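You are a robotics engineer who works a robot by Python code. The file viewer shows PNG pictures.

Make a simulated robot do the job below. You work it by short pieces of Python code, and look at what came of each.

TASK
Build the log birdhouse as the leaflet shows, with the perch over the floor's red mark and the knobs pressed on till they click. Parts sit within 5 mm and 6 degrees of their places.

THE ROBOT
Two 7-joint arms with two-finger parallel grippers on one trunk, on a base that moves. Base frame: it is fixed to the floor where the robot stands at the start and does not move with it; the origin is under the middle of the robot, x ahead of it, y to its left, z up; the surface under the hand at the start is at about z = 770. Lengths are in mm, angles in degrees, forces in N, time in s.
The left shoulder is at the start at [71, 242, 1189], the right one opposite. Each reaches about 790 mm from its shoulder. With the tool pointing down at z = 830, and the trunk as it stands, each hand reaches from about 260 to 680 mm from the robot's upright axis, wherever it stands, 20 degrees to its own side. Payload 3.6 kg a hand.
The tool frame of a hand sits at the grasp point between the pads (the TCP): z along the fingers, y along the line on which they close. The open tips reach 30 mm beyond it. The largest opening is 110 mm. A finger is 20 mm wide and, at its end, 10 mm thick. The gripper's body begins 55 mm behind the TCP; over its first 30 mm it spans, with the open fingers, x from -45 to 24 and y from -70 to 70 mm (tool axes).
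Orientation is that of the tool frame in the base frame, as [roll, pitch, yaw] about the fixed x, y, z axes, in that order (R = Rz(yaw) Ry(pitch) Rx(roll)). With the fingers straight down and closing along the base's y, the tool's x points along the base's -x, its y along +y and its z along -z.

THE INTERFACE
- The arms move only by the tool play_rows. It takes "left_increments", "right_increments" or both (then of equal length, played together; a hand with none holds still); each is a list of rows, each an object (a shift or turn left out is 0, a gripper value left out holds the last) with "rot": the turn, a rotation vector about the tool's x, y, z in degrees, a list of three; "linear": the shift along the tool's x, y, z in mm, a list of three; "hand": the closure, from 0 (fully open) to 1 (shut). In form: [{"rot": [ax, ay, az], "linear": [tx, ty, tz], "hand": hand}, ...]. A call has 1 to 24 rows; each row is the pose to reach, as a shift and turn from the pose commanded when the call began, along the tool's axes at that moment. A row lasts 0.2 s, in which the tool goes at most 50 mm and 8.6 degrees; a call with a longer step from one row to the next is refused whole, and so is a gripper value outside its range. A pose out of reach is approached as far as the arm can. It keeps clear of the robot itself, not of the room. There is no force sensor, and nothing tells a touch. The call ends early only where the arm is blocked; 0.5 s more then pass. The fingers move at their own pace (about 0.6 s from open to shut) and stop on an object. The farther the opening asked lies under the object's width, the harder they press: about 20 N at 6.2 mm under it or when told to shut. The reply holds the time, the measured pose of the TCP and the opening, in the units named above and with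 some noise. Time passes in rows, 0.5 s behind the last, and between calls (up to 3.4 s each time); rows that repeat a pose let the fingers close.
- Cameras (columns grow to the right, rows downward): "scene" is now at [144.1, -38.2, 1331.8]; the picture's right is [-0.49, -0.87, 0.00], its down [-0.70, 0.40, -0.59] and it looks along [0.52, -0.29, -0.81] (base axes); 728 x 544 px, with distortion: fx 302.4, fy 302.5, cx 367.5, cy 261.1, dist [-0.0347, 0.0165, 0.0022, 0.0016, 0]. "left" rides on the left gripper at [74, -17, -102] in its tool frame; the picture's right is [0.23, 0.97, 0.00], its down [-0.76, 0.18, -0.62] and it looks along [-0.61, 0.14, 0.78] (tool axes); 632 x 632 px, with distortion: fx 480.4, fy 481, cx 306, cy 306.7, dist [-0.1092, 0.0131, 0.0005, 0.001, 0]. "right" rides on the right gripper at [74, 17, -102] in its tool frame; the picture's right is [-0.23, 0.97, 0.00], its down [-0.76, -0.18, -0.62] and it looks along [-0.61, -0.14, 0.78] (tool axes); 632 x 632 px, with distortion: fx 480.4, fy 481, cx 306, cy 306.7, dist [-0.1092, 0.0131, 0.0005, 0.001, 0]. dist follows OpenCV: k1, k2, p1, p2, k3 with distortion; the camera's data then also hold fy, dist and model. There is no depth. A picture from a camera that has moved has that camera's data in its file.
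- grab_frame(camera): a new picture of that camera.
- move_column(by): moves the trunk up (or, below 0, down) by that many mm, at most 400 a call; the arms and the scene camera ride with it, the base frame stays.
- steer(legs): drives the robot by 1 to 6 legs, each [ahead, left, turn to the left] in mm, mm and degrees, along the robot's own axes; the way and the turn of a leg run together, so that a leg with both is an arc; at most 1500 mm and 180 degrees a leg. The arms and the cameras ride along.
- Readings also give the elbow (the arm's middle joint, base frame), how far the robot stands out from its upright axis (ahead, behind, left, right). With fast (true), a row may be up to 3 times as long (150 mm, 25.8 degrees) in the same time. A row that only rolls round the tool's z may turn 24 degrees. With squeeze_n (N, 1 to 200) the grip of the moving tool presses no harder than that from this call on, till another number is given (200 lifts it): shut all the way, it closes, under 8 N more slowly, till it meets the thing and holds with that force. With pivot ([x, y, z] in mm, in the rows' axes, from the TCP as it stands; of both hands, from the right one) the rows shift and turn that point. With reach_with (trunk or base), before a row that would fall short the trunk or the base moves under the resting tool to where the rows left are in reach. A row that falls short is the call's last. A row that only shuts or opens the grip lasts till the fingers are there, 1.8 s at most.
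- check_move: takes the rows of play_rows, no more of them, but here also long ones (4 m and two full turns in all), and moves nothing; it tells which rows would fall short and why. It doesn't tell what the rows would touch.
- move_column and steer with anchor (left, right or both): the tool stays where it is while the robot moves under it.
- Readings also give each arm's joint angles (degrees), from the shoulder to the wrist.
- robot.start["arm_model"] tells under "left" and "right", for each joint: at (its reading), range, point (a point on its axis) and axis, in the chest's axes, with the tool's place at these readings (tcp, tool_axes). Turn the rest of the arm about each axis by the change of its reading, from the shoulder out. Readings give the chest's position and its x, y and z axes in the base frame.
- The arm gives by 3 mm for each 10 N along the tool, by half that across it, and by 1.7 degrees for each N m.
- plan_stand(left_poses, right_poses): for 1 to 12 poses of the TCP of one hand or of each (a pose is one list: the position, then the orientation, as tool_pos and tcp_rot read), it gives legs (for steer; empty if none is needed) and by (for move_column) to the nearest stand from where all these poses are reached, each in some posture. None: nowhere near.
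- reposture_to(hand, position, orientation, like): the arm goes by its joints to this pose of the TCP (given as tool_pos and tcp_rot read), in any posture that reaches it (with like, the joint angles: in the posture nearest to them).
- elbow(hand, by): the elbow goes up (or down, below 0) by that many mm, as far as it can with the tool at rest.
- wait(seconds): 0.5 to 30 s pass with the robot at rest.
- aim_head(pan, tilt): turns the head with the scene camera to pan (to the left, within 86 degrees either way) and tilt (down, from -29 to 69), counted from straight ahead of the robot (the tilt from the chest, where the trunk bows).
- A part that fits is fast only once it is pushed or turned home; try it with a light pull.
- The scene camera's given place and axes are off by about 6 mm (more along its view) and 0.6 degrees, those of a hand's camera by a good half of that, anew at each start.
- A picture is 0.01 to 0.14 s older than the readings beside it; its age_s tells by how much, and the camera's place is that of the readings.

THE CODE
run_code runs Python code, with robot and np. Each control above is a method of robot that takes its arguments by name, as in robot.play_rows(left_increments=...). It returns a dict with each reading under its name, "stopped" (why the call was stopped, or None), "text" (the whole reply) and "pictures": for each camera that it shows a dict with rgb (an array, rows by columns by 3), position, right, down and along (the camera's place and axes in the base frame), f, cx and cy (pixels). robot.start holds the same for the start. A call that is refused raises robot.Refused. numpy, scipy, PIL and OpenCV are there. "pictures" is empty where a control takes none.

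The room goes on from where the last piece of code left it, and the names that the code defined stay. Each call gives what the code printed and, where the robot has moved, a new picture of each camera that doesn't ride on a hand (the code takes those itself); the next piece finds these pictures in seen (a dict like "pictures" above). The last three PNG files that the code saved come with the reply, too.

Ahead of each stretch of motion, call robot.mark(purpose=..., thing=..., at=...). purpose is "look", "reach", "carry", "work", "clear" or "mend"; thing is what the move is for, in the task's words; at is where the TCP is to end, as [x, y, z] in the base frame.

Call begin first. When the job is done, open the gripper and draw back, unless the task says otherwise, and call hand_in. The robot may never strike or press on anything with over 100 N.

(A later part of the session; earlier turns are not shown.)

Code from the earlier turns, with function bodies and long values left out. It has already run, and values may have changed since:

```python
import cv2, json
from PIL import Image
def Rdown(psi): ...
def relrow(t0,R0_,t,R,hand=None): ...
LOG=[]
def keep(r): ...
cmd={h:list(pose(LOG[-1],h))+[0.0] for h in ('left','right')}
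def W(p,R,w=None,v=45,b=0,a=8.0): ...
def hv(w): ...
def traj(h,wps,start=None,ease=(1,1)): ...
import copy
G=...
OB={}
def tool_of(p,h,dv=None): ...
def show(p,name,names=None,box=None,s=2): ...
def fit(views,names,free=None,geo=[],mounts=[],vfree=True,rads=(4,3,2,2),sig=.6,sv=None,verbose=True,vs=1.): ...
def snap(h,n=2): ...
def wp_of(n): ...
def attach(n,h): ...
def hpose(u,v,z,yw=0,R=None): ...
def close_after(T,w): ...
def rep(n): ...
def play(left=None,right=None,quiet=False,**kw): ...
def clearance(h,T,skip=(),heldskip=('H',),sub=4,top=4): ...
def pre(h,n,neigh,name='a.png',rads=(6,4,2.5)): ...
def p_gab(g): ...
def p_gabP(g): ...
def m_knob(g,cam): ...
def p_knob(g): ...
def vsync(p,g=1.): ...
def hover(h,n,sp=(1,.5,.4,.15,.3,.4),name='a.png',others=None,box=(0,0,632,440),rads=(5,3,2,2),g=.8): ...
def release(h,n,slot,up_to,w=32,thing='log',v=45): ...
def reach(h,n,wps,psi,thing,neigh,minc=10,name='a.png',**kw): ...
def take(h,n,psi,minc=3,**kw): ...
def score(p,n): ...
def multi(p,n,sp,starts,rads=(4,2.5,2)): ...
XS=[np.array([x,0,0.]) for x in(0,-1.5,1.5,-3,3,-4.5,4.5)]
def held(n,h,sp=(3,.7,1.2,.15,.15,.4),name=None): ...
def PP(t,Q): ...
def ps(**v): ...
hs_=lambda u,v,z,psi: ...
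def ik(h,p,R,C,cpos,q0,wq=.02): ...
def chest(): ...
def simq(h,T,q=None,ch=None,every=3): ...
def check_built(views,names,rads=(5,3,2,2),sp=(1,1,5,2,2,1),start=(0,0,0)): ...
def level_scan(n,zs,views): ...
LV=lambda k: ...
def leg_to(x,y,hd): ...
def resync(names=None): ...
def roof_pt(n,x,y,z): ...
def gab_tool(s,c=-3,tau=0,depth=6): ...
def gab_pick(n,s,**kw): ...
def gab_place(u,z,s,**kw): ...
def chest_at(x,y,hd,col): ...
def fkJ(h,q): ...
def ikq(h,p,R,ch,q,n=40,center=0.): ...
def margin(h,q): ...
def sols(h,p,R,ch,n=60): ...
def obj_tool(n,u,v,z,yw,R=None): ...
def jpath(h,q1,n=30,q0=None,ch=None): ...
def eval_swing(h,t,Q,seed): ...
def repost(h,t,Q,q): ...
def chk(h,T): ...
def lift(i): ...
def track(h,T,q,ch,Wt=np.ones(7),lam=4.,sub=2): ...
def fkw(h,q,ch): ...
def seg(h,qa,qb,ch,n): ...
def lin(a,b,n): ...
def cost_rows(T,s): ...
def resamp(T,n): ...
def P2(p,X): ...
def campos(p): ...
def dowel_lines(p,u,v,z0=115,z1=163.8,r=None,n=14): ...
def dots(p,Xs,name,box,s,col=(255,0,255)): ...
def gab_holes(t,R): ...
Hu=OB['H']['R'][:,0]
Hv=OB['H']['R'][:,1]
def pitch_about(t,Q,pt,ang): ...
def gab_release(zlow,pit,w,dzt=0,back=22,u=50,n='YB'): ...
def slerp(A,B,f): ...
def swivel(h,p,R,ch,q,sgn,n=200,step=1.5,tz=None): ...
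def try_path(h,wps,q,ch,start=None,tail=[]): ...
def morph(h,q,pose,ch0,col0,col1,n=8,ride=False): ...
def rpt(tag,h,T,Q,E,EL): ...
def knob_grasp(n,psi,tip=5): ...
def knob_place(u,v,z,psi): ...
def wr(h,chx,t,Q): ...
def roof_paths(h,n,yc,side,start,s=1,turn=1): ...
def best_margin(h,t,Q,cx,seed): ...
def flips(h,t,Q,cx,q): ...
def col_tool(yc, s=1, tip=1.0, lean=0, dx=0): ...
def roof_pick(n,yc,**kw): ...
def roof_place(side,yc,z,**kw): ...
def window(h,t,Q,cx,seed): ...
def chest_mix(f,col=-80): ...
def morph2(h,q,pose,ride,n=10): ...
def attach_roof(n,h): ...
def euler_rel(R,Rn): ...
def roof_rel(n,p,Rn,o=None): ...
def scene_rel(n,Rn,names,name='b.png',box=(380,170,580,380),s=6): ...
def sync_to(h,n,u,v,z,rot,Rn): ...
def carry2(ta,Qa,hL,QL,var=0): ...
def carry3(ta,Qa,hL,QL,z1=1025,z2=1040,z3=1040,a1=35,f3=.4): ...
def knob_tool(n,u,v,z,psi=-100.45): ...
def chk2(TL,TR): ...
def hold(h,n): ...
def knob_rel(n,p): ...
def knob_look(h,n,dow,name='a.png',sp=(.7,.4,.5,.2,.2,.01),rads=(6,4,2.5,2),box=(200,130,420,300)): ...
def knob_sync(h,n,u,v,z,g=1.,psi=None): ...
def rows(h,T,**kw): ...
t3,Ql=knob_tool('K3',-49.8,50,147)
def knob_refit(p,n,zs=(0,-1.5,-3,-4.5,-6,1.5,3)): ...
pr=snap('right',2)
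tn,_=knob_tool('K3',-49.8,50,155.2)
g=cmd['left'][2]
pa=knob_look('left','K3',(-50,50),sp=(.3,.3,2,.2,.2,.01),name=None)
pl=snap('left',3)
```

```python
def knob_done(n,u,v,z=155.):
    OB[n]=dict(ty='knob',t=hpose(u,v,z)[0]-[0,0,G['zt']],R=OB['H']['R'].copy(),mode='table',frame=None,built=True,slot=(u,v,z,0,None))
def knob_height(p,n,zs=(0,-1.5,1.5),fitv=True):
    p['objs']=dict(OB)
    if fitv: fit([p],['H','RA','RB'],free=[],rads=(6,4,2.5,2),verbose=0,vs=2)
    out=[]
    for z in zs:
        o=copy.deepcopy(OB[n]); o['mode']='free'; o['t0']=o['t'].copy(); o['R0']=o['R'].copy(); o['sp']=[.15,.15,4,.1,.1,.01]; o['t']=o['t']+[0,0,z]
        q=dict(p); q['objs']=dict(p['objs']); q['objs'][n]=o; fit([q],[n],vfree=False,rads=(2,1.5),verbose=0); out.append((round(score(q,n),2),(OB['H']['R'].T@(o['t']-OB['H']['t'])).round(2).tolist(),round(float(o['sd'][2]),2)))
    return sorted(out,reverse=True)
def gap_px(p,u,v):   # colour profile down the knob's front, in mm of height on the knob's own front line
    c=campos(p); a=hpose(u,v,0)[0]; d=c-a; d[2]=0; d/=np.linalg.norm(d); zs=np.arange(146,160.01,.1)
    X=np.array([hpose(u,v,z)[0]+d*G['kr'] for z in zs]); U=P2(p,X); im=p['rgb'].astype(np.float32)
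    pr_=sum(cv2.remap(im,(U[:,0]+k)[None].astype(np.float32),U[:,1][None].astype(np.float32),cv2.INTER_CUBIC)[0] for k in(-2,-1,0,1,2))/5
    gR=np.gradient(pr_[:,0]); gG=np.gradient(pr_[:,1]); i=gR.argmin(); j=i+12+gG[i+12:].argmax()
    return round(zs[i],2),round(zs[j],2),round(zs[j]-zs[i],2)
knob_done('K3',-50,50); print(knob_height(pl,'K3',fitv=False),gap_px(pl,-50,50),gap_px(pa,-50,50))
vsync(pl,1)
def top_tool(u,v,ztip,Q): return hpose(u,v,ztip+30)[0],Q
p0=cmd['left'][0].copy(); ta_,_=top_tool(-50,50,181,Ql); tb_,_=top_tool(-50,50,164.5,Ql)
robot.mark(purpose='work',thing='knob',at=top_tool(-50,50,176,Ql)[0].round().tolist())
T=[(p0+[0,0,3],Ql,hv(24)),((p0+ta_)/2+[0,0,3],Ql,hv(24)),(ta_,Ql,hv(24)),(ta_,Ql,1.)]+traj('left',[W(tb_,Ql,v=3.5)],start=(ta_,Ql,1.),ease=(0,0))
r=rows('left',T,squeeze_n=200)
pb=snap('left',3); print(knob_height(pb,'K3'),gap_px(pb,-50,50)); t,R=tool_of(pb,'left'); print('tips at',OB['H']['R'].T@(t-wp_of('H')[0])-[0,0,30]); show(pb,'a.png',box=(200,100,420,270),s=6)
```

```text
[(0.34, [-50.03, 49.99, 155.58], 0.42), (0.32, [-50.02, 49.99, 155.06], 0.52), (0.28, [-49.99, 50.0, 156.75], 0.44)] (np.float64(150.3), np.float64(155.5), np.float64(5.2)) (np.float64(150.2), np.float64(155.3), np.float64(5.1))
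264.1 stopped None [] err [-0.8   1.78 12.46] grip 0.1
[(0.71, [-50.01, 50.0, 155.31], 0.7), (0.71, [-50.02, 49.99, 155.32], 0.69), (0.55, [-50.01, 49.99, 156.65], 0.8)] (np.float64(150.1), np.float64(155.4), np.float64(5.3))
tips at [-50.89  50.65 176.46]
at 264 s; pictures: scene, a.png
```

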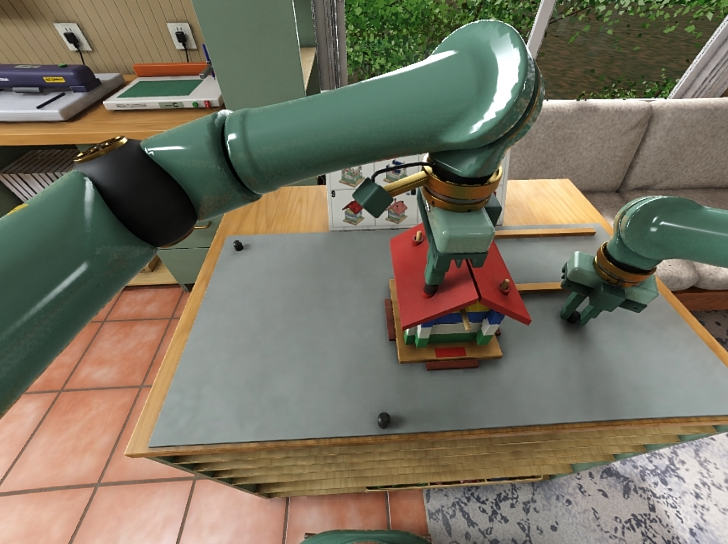

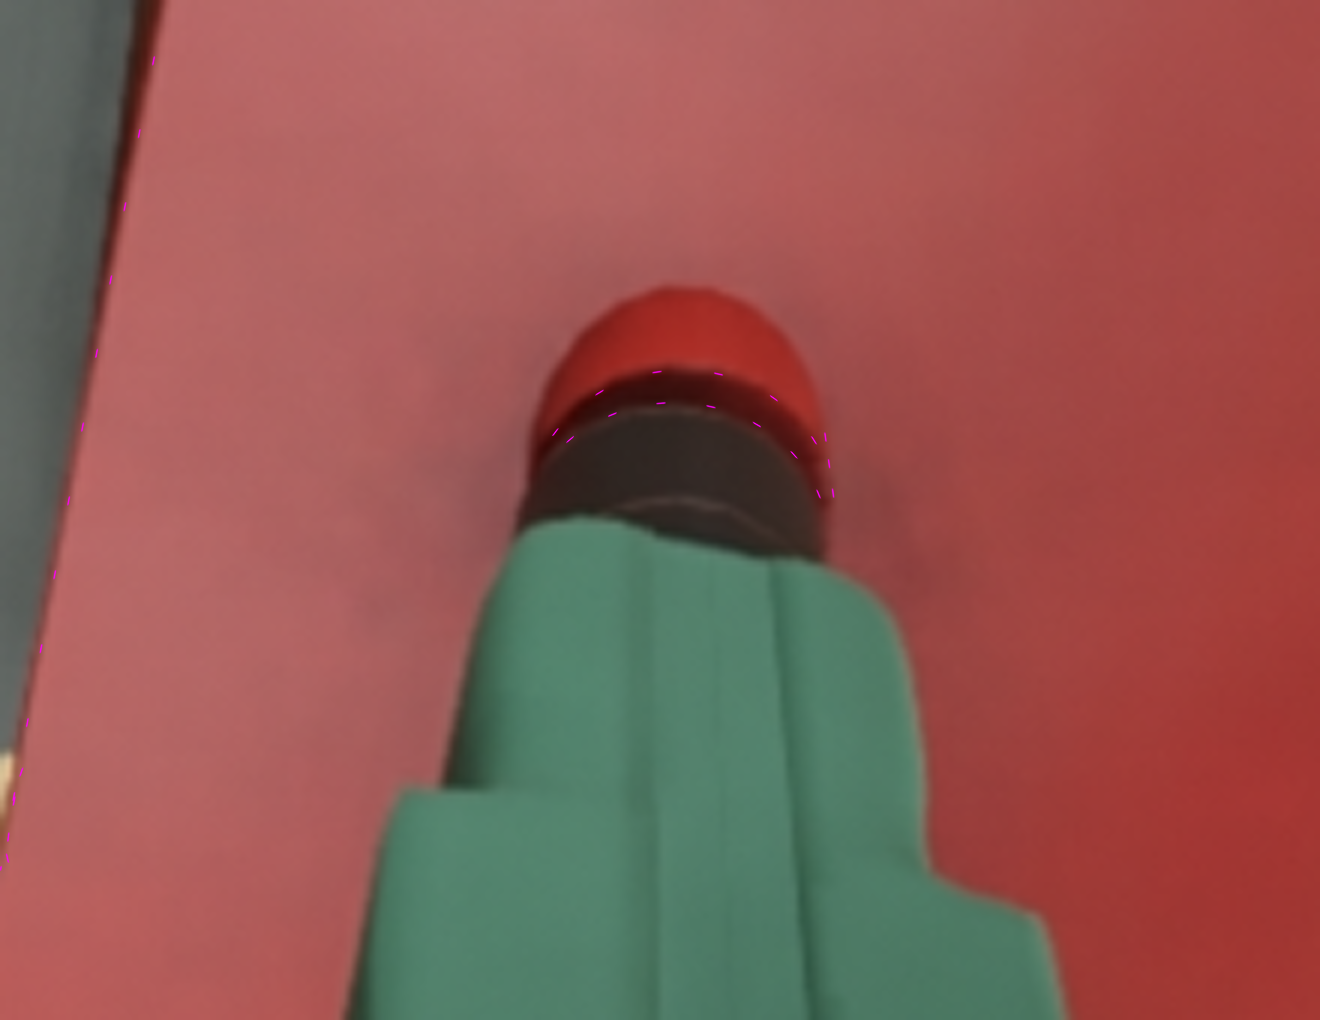

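```python
knob_done('K3',-50,50,155.3); ZK=155.3
ch=chest(); qR=np.array(LOG[-1]['right_joint angles']); qL=np.array(LOG[-1]['left_joint angles'])
pr=snap('right',2); vsync(pr,.6)
p0=top_tool(-50,50,176.3,Ql)[0]
tk,Qk=knob_grasp('K4',-100,tip=4)
TL,Q,E,EL=try_path('left',[W(p0+[0,0,0],Ql,v=12),W(p0+[0,5,25],Ql,v=22,b=18),W(p0+[100,150,0],Ql,w=40,v=46,b=90),W(tk+[0,0,45],Qk,v=46)],qL,ch,tail=[(tk,Qk,0)]); rpt('L','left',TL,Q,E,EL)
cs=cmd['left']; cmd['left']=list(TL[2]); print(clearance('left',TL[3:],top=4)); cmd['left']=cs
pR,QR0=cmd['right'][0].copy(),cmd['right'][1].copy()
tr,Qr=knob_tool('K1',50,-50,177,79.55); tr2,_=knob_tool('K1',50,-50,145,79.55)
TR,Q,E,EL=try_path('right',[W(pR+[0,0,50],QR0,v=28,b=35),W(tr-90*Hv-30*Hu+[0,0,22],slerp(QR0,Qr,.8),v=40,b=60),W(tr+[0,0,17],Qr,v=30,b=14),W(tr,Qr,v=12)],qR,ch,tail=[(tr2,Qr,0)]); rpt('R','right',TR,Q,E,EL); print(clearance('right',TR[:-1],heldskip=(),top=5))
n=max(len(TL),len(TR)); TLd=TL+TL[-1:]*(n-len(TL)); TRd=hold('right',n-len(TR))+TR; ck=chk2(TLd+[(tk,Qk,0)],TRd+[(tr2,Qr,0)]); print(n,ck)
```

```text
L 14 end [  77.   18.  -42.   42.   84. -116.  -37.] E 0.3 mg 19 J4max 97.0 el [ 554.  160. 1000.] minel 1000.0
[('K3', (21.2, 'f2', 0)), ('K4', (28.0, 'f1', 10)), ('H', (28.9, 'f2', 0)), ('RA', (38.7, 'f2', 0))]
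R 13 end [ 124.   34. -115.   94.  135.  -92.  -12.] E 0.2 mg 22 J4max 105.0 el [ 363. -531. 1203.] minel 1107.0
[('table', (7.9, '', 0)), ('H', (15.7, '*K10', 11)), ('RB', (20.1, 'f2', 11)), ('YB', (25.6, '*K10', 11)), ('T1', (30.4, 'f4', 0))]
14 every row is in reach
at 264 s; pictures: scene
```

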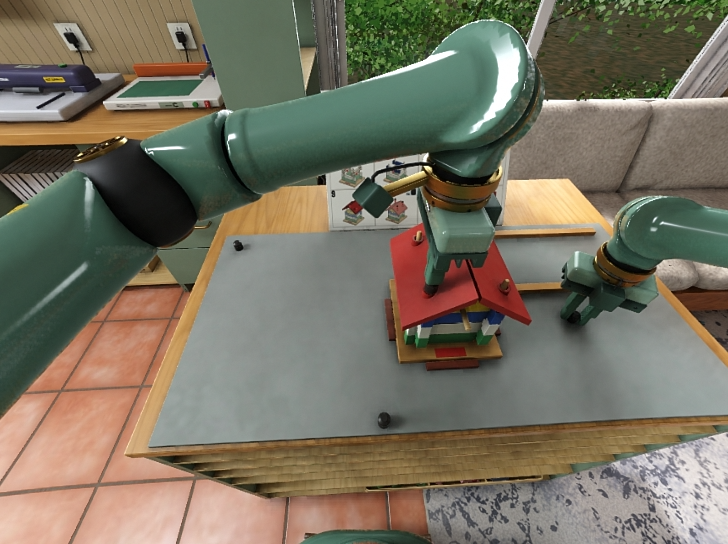

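```python
robot.mark(purpose='carry',thing='knob',at=knob_tool('K1',50,-50,ZK,79.55)[0].round().tolist())
play(left=TLd,right=TRd)
pr=knob_look('right','K1',(50,-50)); show(pr,'b.png',box=(0,0,632,440),s=2.3)
pl=pre('left','K4',[],name=None,rads=(8,5,3,2)); show(pl,'c.png',box=(200,80,420,300),s=4)
```

```text
268.0 left [825.67  60.29 859.79] err [0.68 1.79 2.95] [-0.07 -0.03 -0.21] grip 40.3 q [80.8, 22.5, -47.0, 48.6, 95.1, -124.0, -28.4]
268.0 right [ 594.63 -367.28  987.05] err [-0.96  1.7  -1.02] [-0.02  0.05  0.42] grip 17.2 q [127.5, 34.5, -113.0, 94.2, 139.2, -96.8, -10.2]
n 134 med|r| 0.32 in 0.75
right 268.0 [-0.16 -1.58  1.3  -0.17 -0.06  0.12] [0.45 0.31 0.21 0.09 0.12 0.09]
in hand [-1.2  -0.04 33.13] moved [-0.16 -0.01 -0.1 ] | reading [ 48.71 -48.52 175.98] | fitted [ 48.91 -50.27 177.2 ] 0.2
n 46 med|r| 0.2 in 0.74
left 268.0 [-0.02  0.01 -0.27  0.01  0.   -0.  ] [0.93 0.94 0.85 0.12 0.12 0.12]
K4 [826.44  58.13   0.  ] -0.0 moved [ 1.44 -0.37  0.  ]
at 268 s; pictures: scene, a.png, b.png, c.png
```

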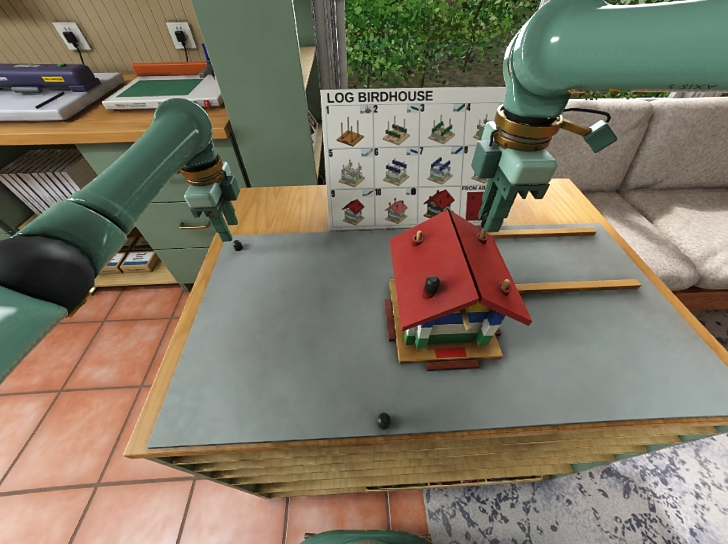

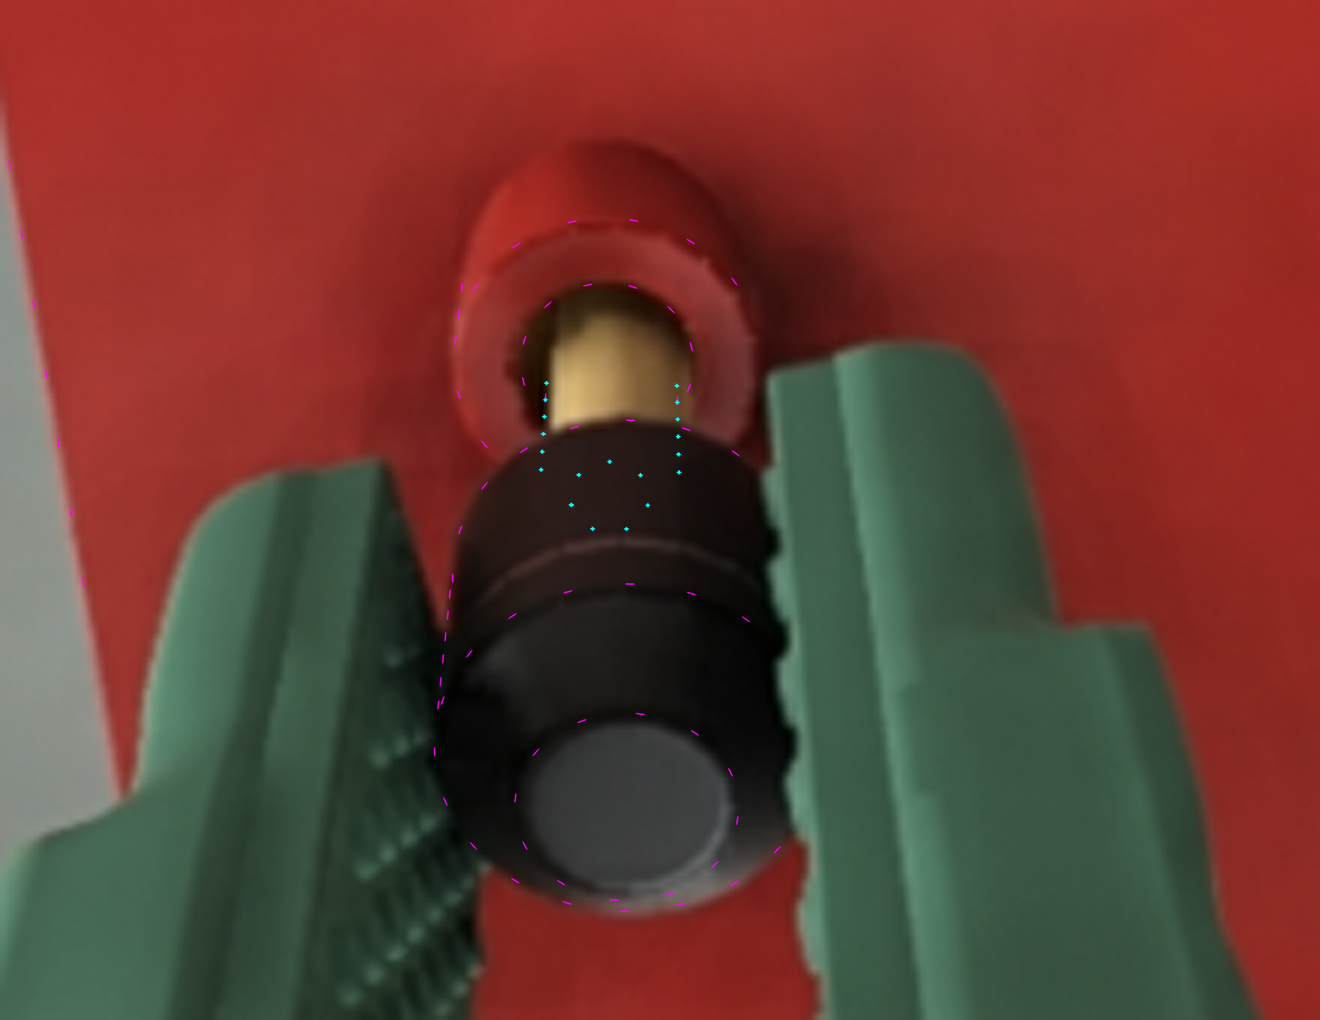

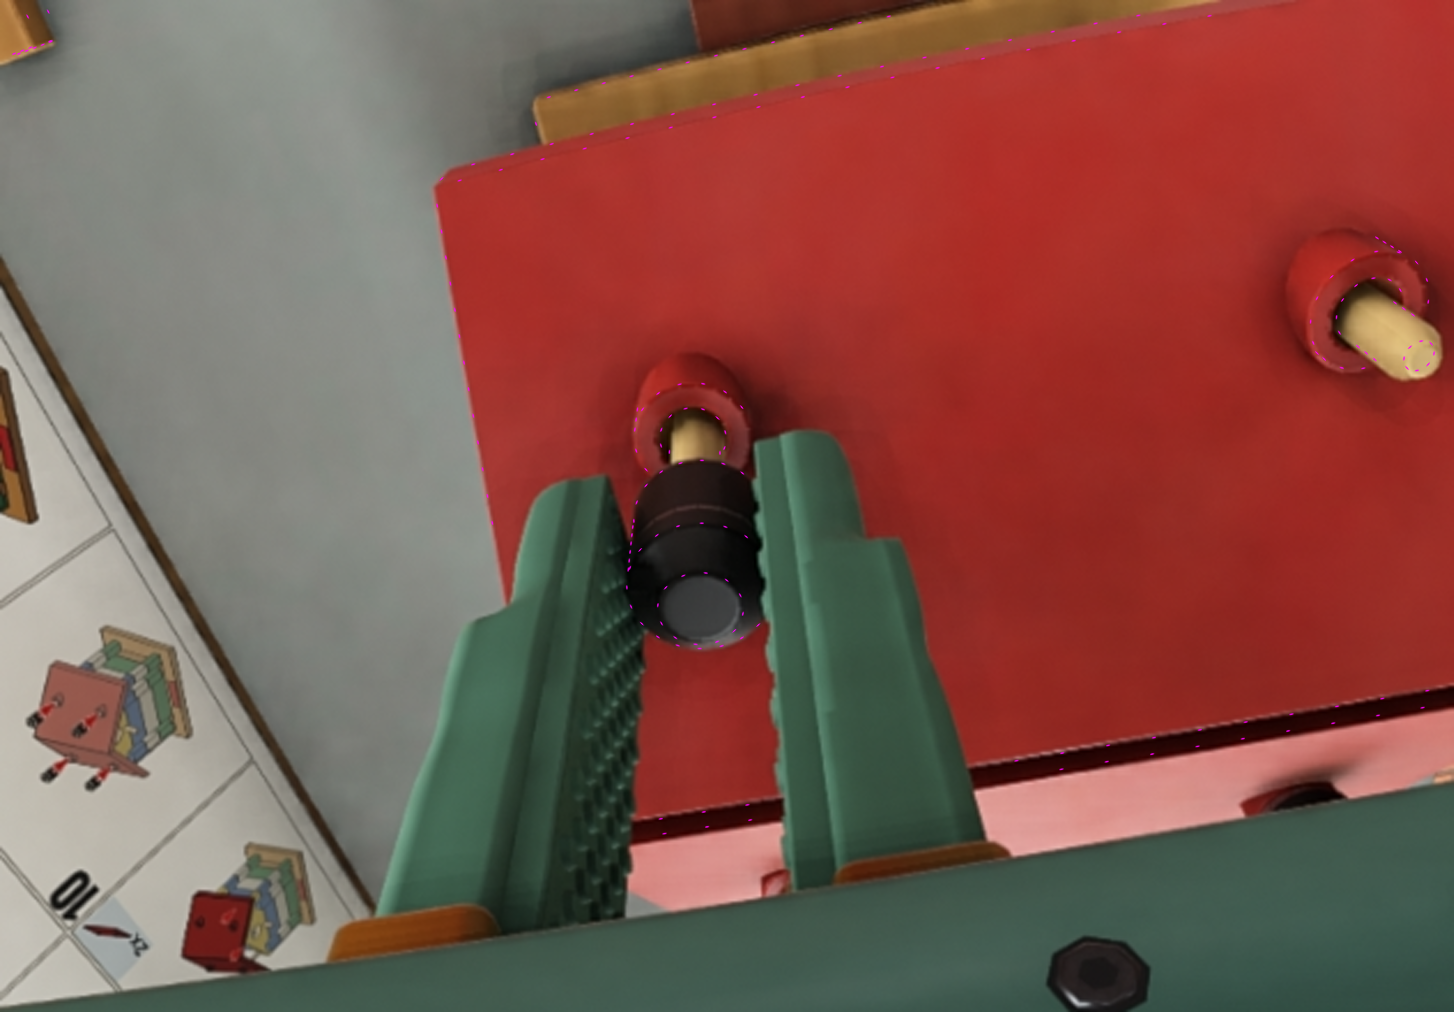

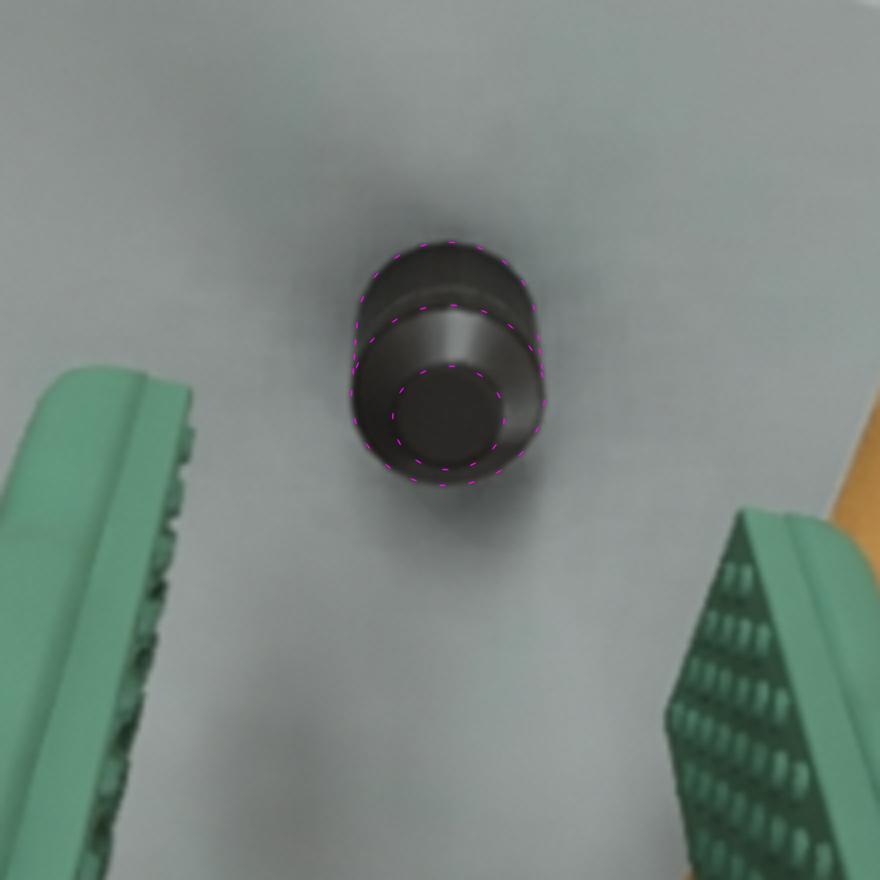

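```python
knob_sync('right','K1',49.3,-50.2,177.2,g=1)
t1,Qr=knob_tool('K1',50,-50,171,79.55); t2,_=knob_tool('K1',50,-50,159,79.55)
TR=traj('right',[W(t1,Qr,v=5),W(t2,Qr,v=4.5)],ease=(0,0))
tk,Qk=knob_grasp('K4',-100,tip=4.5)
TL=close_after(traj('left',[W(tk+[0,0,24],Qk,v=22,b=5),W(tk,Qk,v=14)]),6); print(len(TL),len(TR),clearance('left',TL[:-1],top=2))
play(left=TL,right=TR)
pr=knob_look('right','K1',(50,-50))
def knob_held(n,h,name='b.png'):
    p=snap(h,3); tt,RR=tool_of(p,h); o=attach(n,h); o['t']=o['t']+[0,0,(tt-cmd[h][0])[2]*.7]; multi(p,n,(1.5,.5,.8,.2,.2,.01),XS[:3],rads=(3,2))
    if name: show(p,name,box=(180,130,440,340),s=4)
    return p
pl=knob_held('K4','left')
```

```text
sync [-0.76 -0.23  0.1 ]
5 4 [('table', (4.5, '', 3)), ('K4', (11.2, 'f1', 1))]
270.0 left [826.3   57.57 813.2 ] err [-0.14 -0.55  0.86] [0.07 0.04 0.29] grip 17.1 q [78.1, 20.3, -47.7, 43.3, 88.3, -114.8, -35.1]
270.0 right [ 594.28 -368.56  968.64] err [-1.27  0.57 -1.33] [ 0.1  -0.04  0.44] grip 17.2 q [125.2, 34.7, -113.1, 94.5, 136.5, -94.9, -10.6]
n 87 med|r| 0.35 in 0.83
right 270.0 [ 0.62 -0.71  1.77 -0.1  -0.04  0.05] [0.43 0.3  0.26 0.09 0.13 0.09]
in hand [-1.29 -0.03 33.08] moved [-0.09  0.01 -0.06] | reading [ 48.65 -49.61 157.67] | fitted [ 49.46 -50.3  159.4 ] 0.07
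scores [0.53, 0.49, 0.2]
K4 in hand [-0.99  0.29 34.48] [-179.98    0.     80.  ] sd [0.42 0.25 0.73 0.2  0.2  0.01]
at 270 s; pictures: scene, a.png, b.png
```

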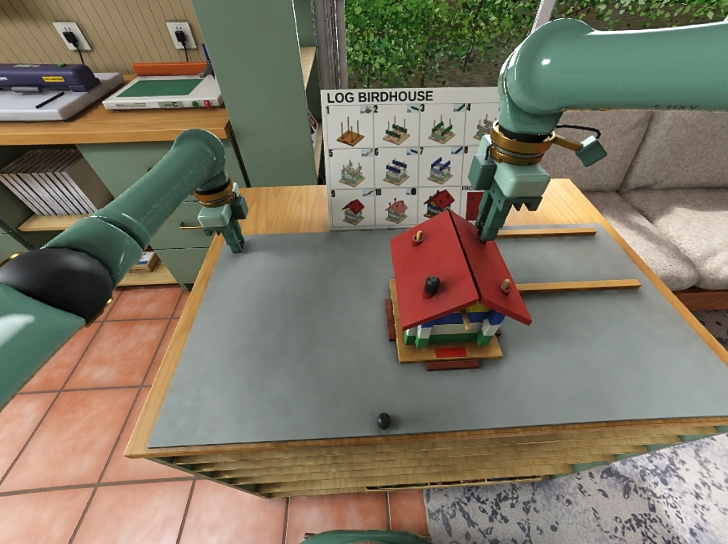

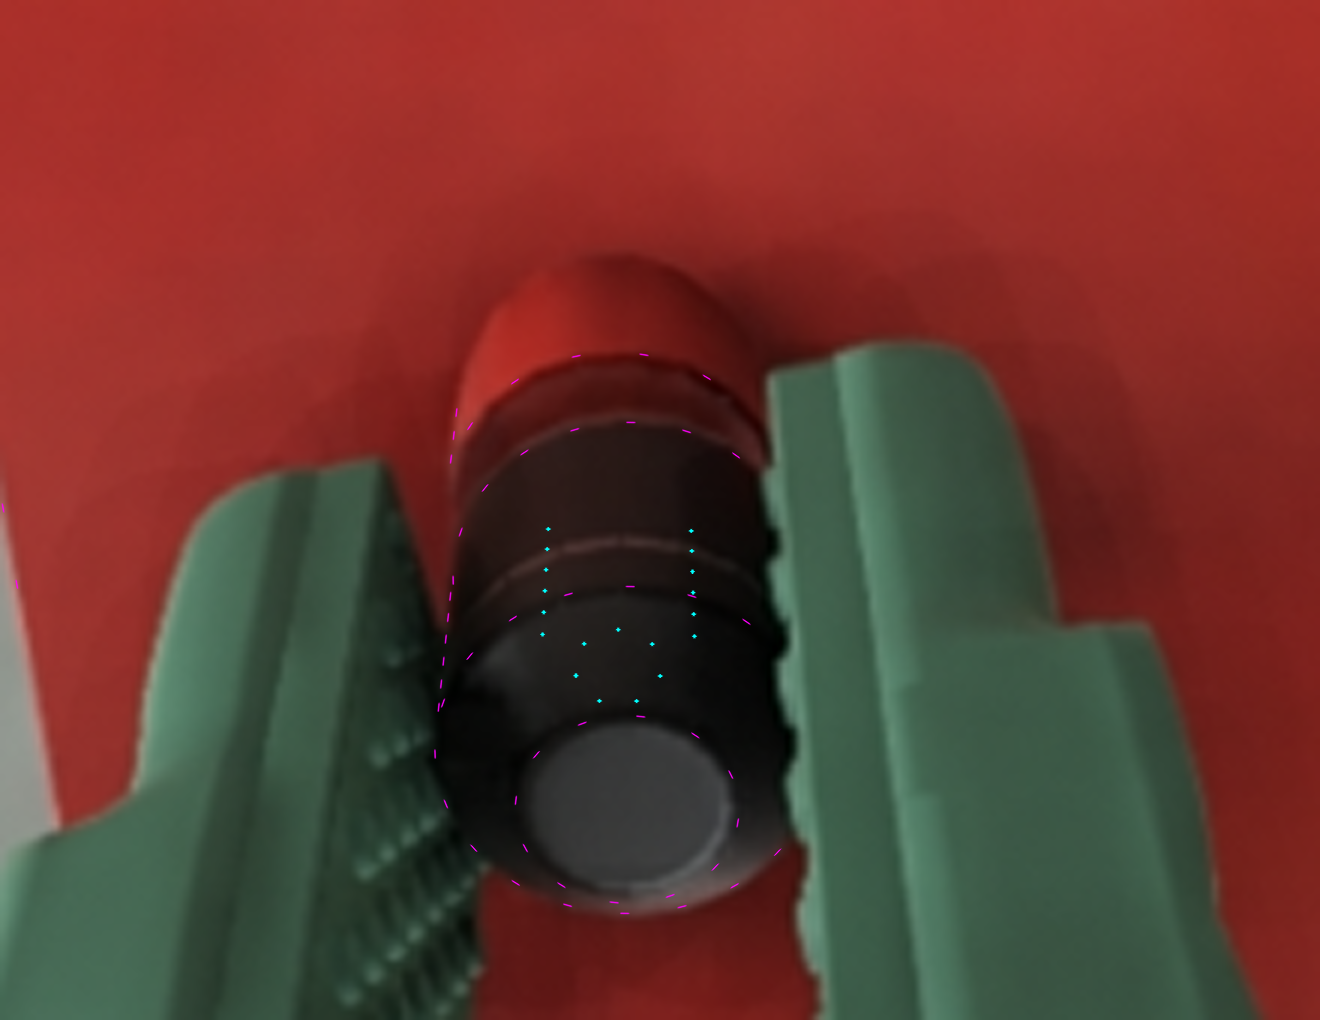

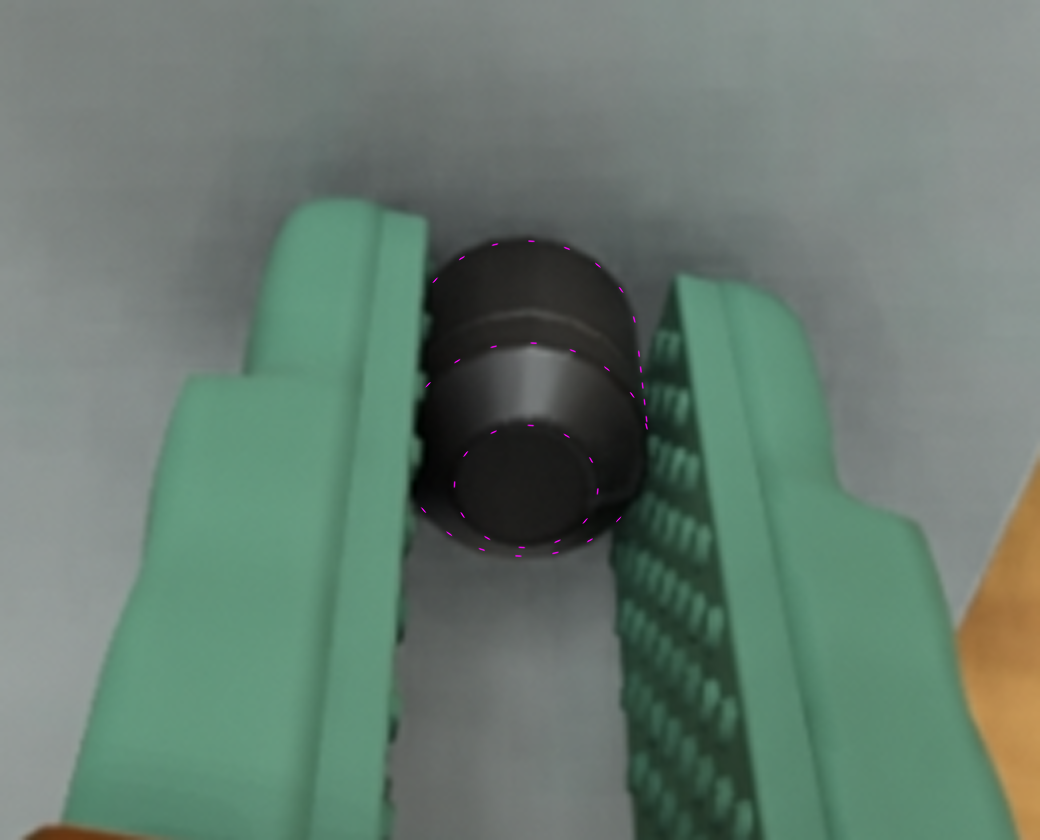

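```python
def press_home(h,n,u,v,psi,zp=147,du=0,dv=0):
    t3,Q=knob_tool(n,u+du,v+dv,zp,psi); g=cmd[h][2]
    robot.mark(purpose='work',thing='knob',at=knob_tool(n,u,v,ZK,psi)[0].round().tolist())
    rows(h,traj(h,[W(t3,Q,v=3.2)],ease=(0,0)))
    p=snap(h,3); fit([p],['H','RA','RB'],free=[],rads=(6,4,2.5,2),verbose=0,vs=2); t,R=tool_of(p,h); ztcp=t[2]-G['zt']
    print('pressing: tcp z',round(ztcp,1),'gives',round(t[2]-t3[2],1),'mm; knob edge',gap_px(p,u,v)); im1=show(p,None,names=['RA','RB'],box=(250,130,370,300),s=5)
    tn=np.array([t3[0],t3[1],t[2]+.2])
    robot.mark(purpose='work',thing='knob',at=(tn+[0,0,6]).round().tolist())
    rows(h,[((tn+t3)/2,Q,g),(tn,Q,g)])
    rows(h,[(tn+[0,0,z],Q,g) for z in (0,2,4,6)],squeeze_n=4)
    p=snap(h,3); fit([p],['H','RA','RB'],free=[],rads=(6,4,2.5,2),verbose=0,vs=2); t,R=tool_of(p,h)
    print('after pull: tcp rose',round(t[2]-G['zt']-ztcp,1),'knob edge',gap_px(p,u,v)); im2=show(p,None,names=['RA','RB'],box=(250,130,370,300),s=5)
    Image.fromarray(np.concatenate([im1,im2],1)).save('a.png'); return p
pr=press_home('right','K1',50,-50,79.55,du=.2)
K1h=copy.deepcopy(OB['K1']); knob_done('K1',50,-50,ZK); print(knob_height(pr,'K1',zs=(0,-1.5,1.5,3,5),fitv=False))
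```

```text
271.3 stopped None [] err [0.26 0.45 5.29] grip 17.1
pressing: tcp z 186.5 gives 6.4 mm; knob edge (np.float64(157.1), np.float64(158.3), np.float64(1.2))
272.0 stopped None [] err [ 0.46  0.45 -1.41] grip 17.2
273.2 stopped None [] err [-0.24 -0.75  0.19] grip 17.9
after pull: tcp rose 6.3 knob edge (np.float64(150.7), np.float64(156.3), np.float64(5.6))
[(0.5, [49.98, -49.99, 157.4], 0.38), (0.48, [49.96, -49.98, 157.15], 0.37), (0.38, [49.99, -49.99, 158.07], 0.41), (0.36, [50.0, -50.0, 155.54], 0.41), (0.27, [50.01, -50.01, 154.18], 0.42)]
at 273 s; pictures: scene, a.png
```

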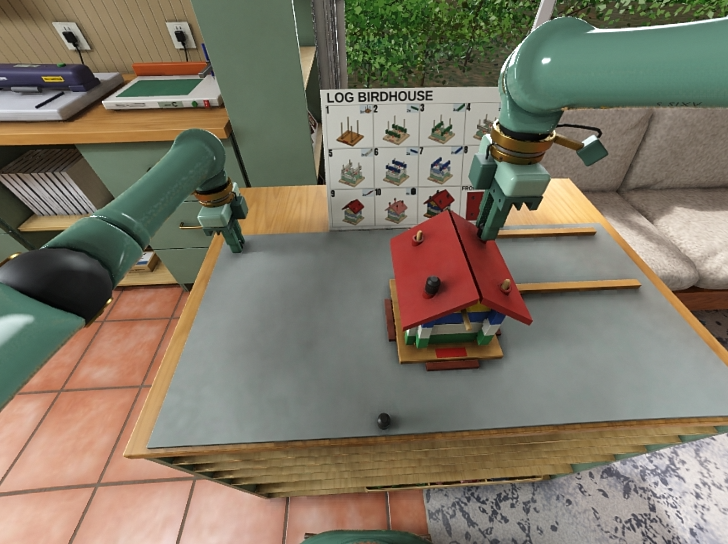

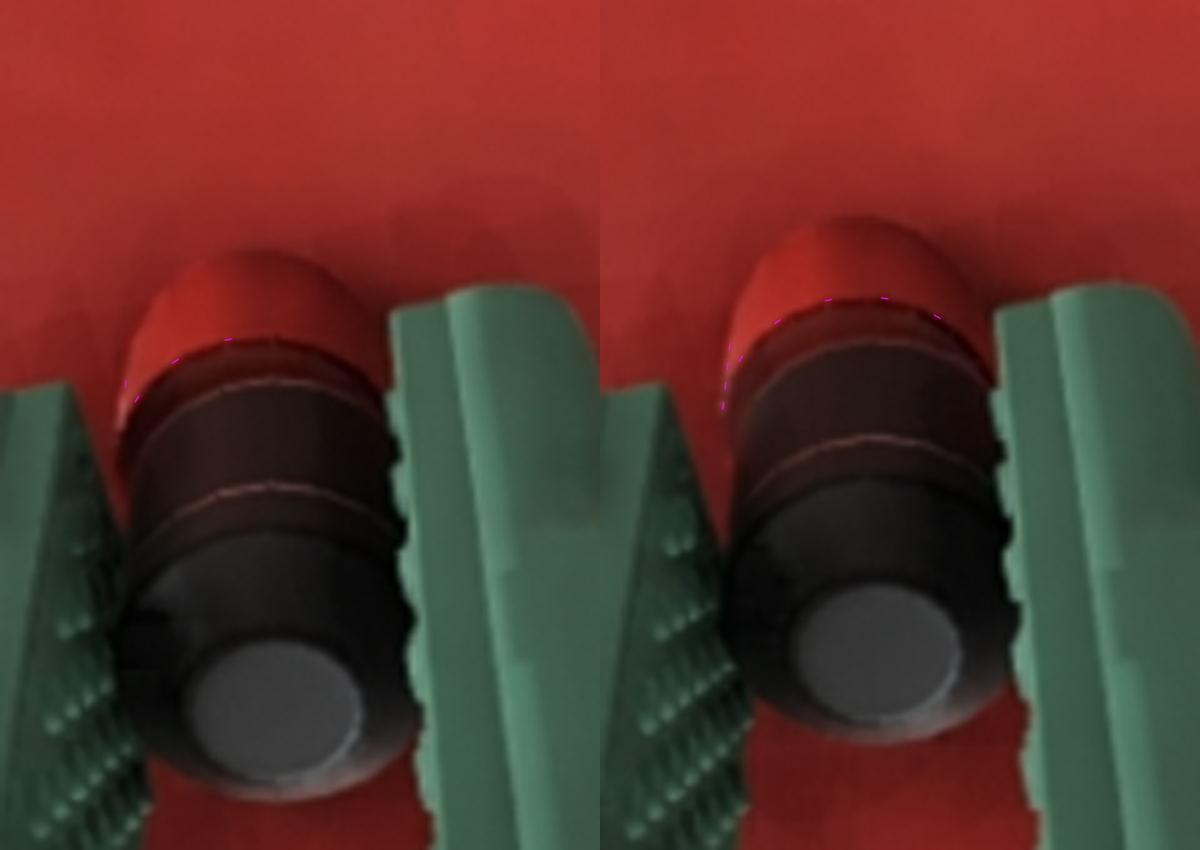

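```python
def top_press(h,n,u,v,p,name='a.png'):
    vsync(p,1); Q=cmd[h][1]=Rdown(79.55 if h=='right' else -100.45); p0=cmd[h][0].copy(); ta_,_=top_tool(u,v,182,Q); tb_,_=top_tool(u,v,165,Q)
    robot.mark(purpose='work',thing='knob',at=top_tool(u,v,176,Q)[0].round().tolist())
    T=[(p0+[0,0,3],Q,hv(24)),((p0+ta_)/2+[0,0,3],Q,hv(24)),(ta_,Q,hv(24)),(ta_,Q,1.)]+traj(h,[W(tb_,Q,v=3.6)],start=(ta_,Q,1.),ease=(0,0))
    rows(h,T,squeeze_n=200)
    pb=snap(h,3); print(knob_height(pb,n),gap_px(pb,u,v)); t,R=tool_of(pb,h); print('tips at',OB['H']['R'].T@(t-wp_of('H')[0])-[0,0,30]); show(pb,name,box=(200,100,420,270),s=6); return pb
def edge_prof(p,u,v):
    c=campos(p); a=hpose(u,v,0)[0]; d=c-a; d[2]=0; d/=np.linalg.norm(d); zs=np.arange(146,172.01,.1)
    X=np.array([hpose(u,v,z)[0]+d*G['kr'] for z in zs]); U=P2(p,X); im=p['rgb'].astype(np.float32)
    return zs,sum(cv2.remap(im,(U[:,0]+k)[None].astype(np.float32),U[:,1][None].astype(np.float32),cv2.INTER_CUBIC)[0] for k in(-2,-1,0,1,2))/5
def lines_(p,u,v):
    zs,pr_=edge_prof(p,u,v); gR=np.gradient(pr_[:,0]); m=zs<153; i=gR[m].argmin(); Gc=pr_[:,1]+pr_[:,2]
    a=(zs>153.5)&(zs<160); b=(zs>164)&(zs<171); return 'rim',zs[i].round(1),'knob edge',zs[a][Gc[a].argmax()].round(1),'seam',zs[b][Gc[b].argmax()].round(1)
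print('K3',*lines_(pa,-50,50),'|',*lines_(pb,-50,50)); print('K1 before',*lines_(pr,50,-50))
pb1=top_press('right','K1',50,-50,pr); print('K1 after',*lines_(pb1,50,-50))
```

```text
K3 rim 150.2 knob edge 155.9 seam 168.0 | rim 150.1 knob edge 156.3 seam 167.9
K1 before rim 150.7 knob edge 156.8 seam 169.0
275.7 stopped None [] err [ 0.79 -0.94 11.06] grip 0.0
[(0.76, [49.98, -49.99, 156.82], 0.72), (0.72, [49.98, -49.99, 156.56], 0.73), (0.34, [50.0, -50.01, 153.86], 1.08)] (np.float64(150.4), np.float64(151.9), np.float64(1.5))
tips at [ 49.8  -49.93 177.52]
K1 after rim 150.4 knob edge 156.4 seam 169.3
at 276 s; pictures: scene, a.png
```

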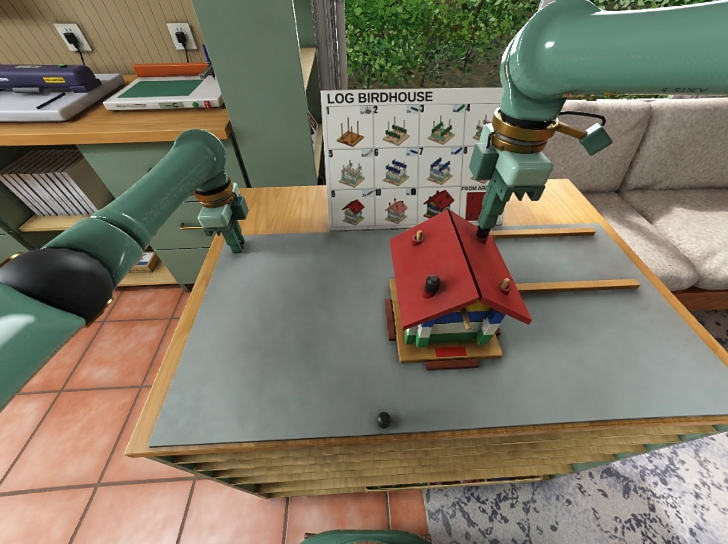

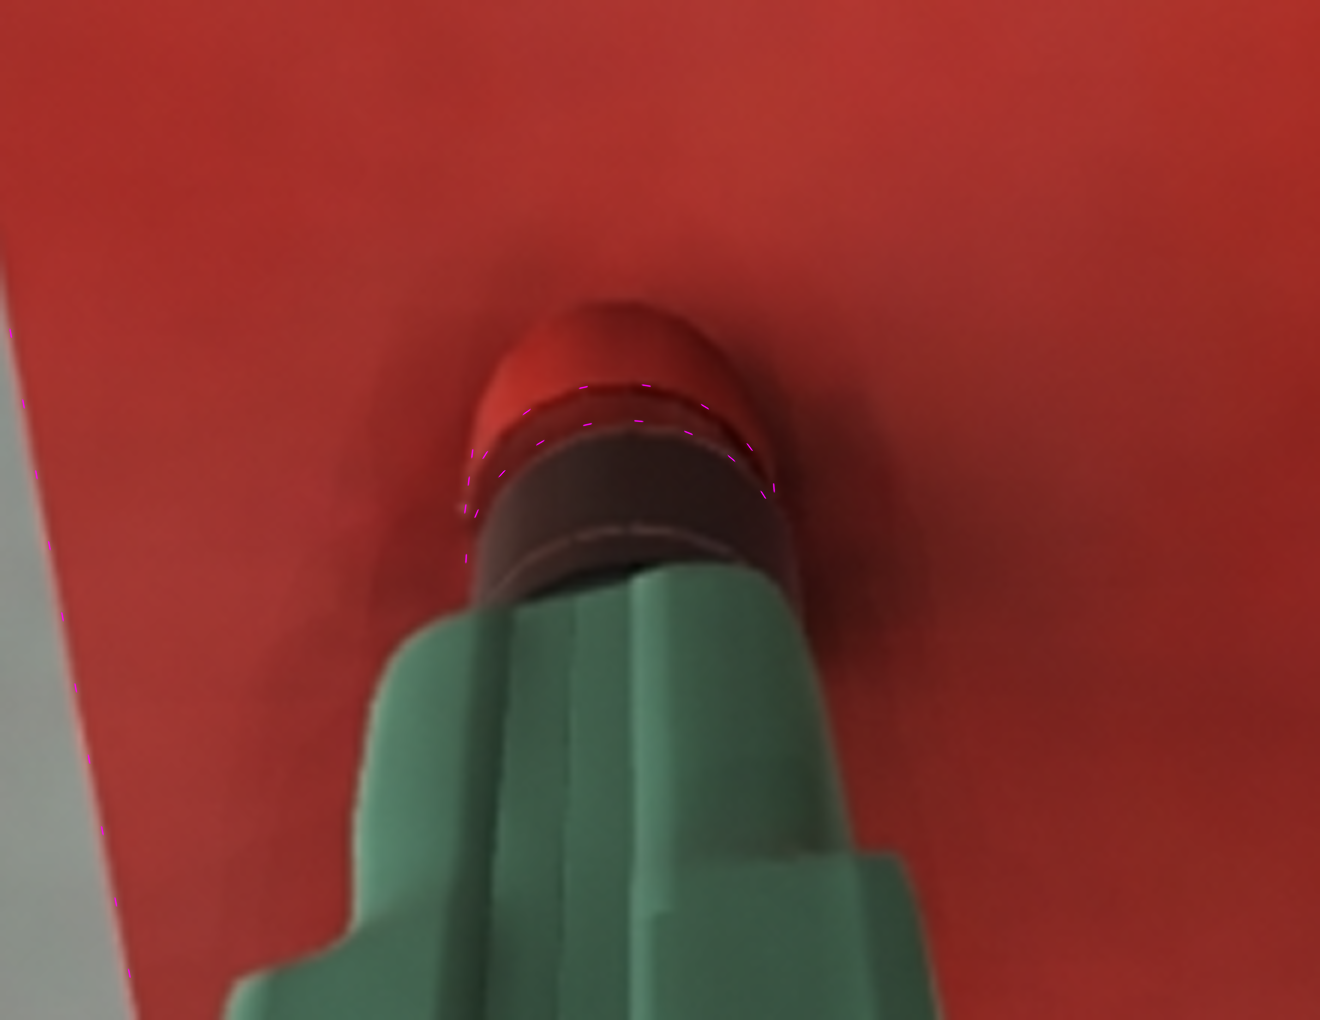

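```python
ch=chest(); qR=np.array(LOG[-1]['right_joint angles']); qL=np.array(LOG[-1]['left_joint angles'])
pl=snap('left',2); vsync(pl,.6)
Qr=cmd['right'][1]; p0=top_tool(50,-50,177.5,Qr)[0]
tk,Qk=knob_grasp('K2',80,tip=4)
TR,Q,E,EL=try_path('right',[W(p0,Qr,v=13),W(p0+[0,0,26],Qr,v=22,b=16),W(hpose(-165,-45,232)[0],Qr,w=40,v=46,b=70),W(tk+[0,0,45]-8*Hv,Qk,v=44)],qR,ch,tail=[(tk,Qk,0)]); rpt('R','right',TR,Q,E,EL)
cs=cmd['right']; cmd['right']=list(TR[2]); print(clearance('right',TR[3:]+[(tk,Qk,hv(40))],top=5)); cmd['right']=cs
pL,QL0=cmd['left'][0].copy(),cmd['left'][1].copy()
tl,Ql=knob_tool('K4',50,50,177); tl2,_=knob_tool('K4',50,50,145)
TL,Q,E,EL=try_path('left',[W(pL+[0,0,40],QL0,v=26,b=32),W(tl+110*Hv+25*Hu+[0,0,18],Ql,v=44,b=70),W(tl+[0,0,17],Ql,v=32,b=14),W(tl,Ql,v=12)],qL,ch,tail=[(tl2,Ql,0)]); rpt('L','left',TL,Q,E,EL); print(clearance('left',TL[:-1],heldskip=(),top=5))
n=max(len(TL),len(TR)); TRd=TR+TR[-1:]*(n-len(TR)); TLd=hold('left',n-len(TL))+TL; ck=chk2(TLd+[(tl2,Ql,0)],TRd+[(tk,Qk,0)]); print(n,ck)
```

```text
R 13 end [ 114.    6. -122.  126.   99.  -69.   44.] E 0.3 mg 2 J4max 142.0 el [ 447. -405. 1156.] minel 1156.0
[('table', (4.0, '', 10)), ('K2', (11.2, 'f2', 10)), ('RB', (22.4, 'f2', 3)), ('RA', (25.2, 'body', 6)), ('K1', (26.9, 'f2', 0))]
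L 15 end [  94.   -9.  -67.   61.  121. -135.   30.] E 0.4 mg 13 J4max 76.0 el [ 536.    1. 1075.] minel 1009.0
[('table', (7.4, '', 0)), ('H', (15.6, '*K40', 13)), ('RA', (20.6, 'f1', 13)), ('YB', (25.9, '*K40', 13)), ('RB', (42.0, '*K40', 13))]
15 every row is in reach
at 276 s; pictures: scene
```

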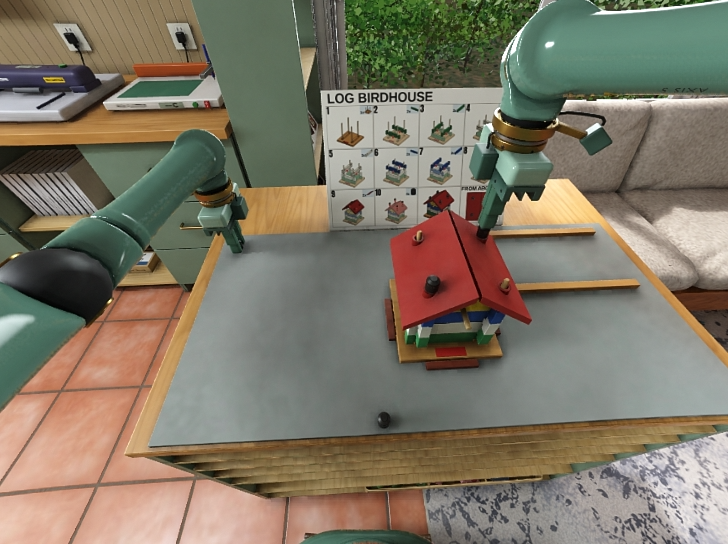

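```python
TR,Q,E,EL=try_path('right',[W(p0,Qr,v=13),W(p0+[0,0,28],Qr,v=22,b=16),W(hpose(-160,20,245)[0],Qr,w=40,v=46,b=70),W(tk+[0,0,45],Qk,v=44)],qR,ch,tail=[(tk,Qk,0)]); rpt('R','right',TR,Q,E,EL)
cs=cmd['right']; cmd['right']=list(TR[2]); c=clearance('right',TR[3:],top=4); print(c); cmd['right']=cs
n=max(len(TL),len(TR)); TRd=TR+TR[-1:]*(n-len(TR)); TLd=hold('left',n-len(TL))+TL; ck=chk2(TLd+[(tl2,Ql,0)],TRd+[(tk,Qk,0)]); print(n,ck)
if 'every row' in ck and c[0][1][0]>14:
    robot.mark(purpose='carry',thing='knob',at=knob_tool('K4',50,50,ZK)[0].round().tolist())
    play(left=TLd,right=TRd)
    pl=knob_look('left','K4',(50,50)); show(pl,'b.png',box=(0,0,632,440),s=2.3)
    pr=pre('right','K2',[],name=None,rads=(8,5,3,2)); show(pr,'c.png',box=(0,0,632,440),s=2)
```

```text
R 12 end [ 116.    5. -124.  126.   99.  -65.   44.] E 0.4 mg 8 J4max 136.0 el [ 447. -397. 1168.] minel 1168.0
[('RA', (24.7, 'f2', 3)), ('RB', (24.8, 'f2', 3)), ('K2', (28.0, 'f2', 8)), ('K1', (30.5, 'f2', 0))]
15 every row is in reach
279.8 left [ 616.25 -269.66  988.18] err [ 2.41 -1.08 -1.13] [0.24 0.02 0.22] grip 17.1 q [99.7, -9.3, -70.0, 59.8, 127.3, -135.3, 30.6]
279.8 right [ 411.43 -160.36  857.43] err [1.64 2.07 0.59] [ 0.1  -0.01 -0.02] grip 40.0 q [122.2, 6.8, -118.7, 128.6, 108.5, -67.9, 41.9]
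n 114 med|r| 0.36 in 0.83
left 279.8 [-0.66  1.44 -0.24 -0.11  0.09  0.01] [0.47 0.33 0.24 0.09 0.13 0.09]
in hand [-1.08  0.26 34.37] moved [-0.09 -0.03 -0.1 ] | reading [ 52.53  49.52 175.86] | fitted [ 51.45  50.43 175.87] 0.2
n 46 med|r| 0.2 in 0.8
right 279.8 [ 0.   -0.01 -0.25 -0.01 -0.   -0.  ] [0.93 0.94 0.83 0.12 0.12 0.12]
K2 [ 409.52 -161.41    0.  ] -0.0 moved [-0.27  1.02  0.  ]
at 280 s; pictures: scene, a.png, b.png, c.png
```

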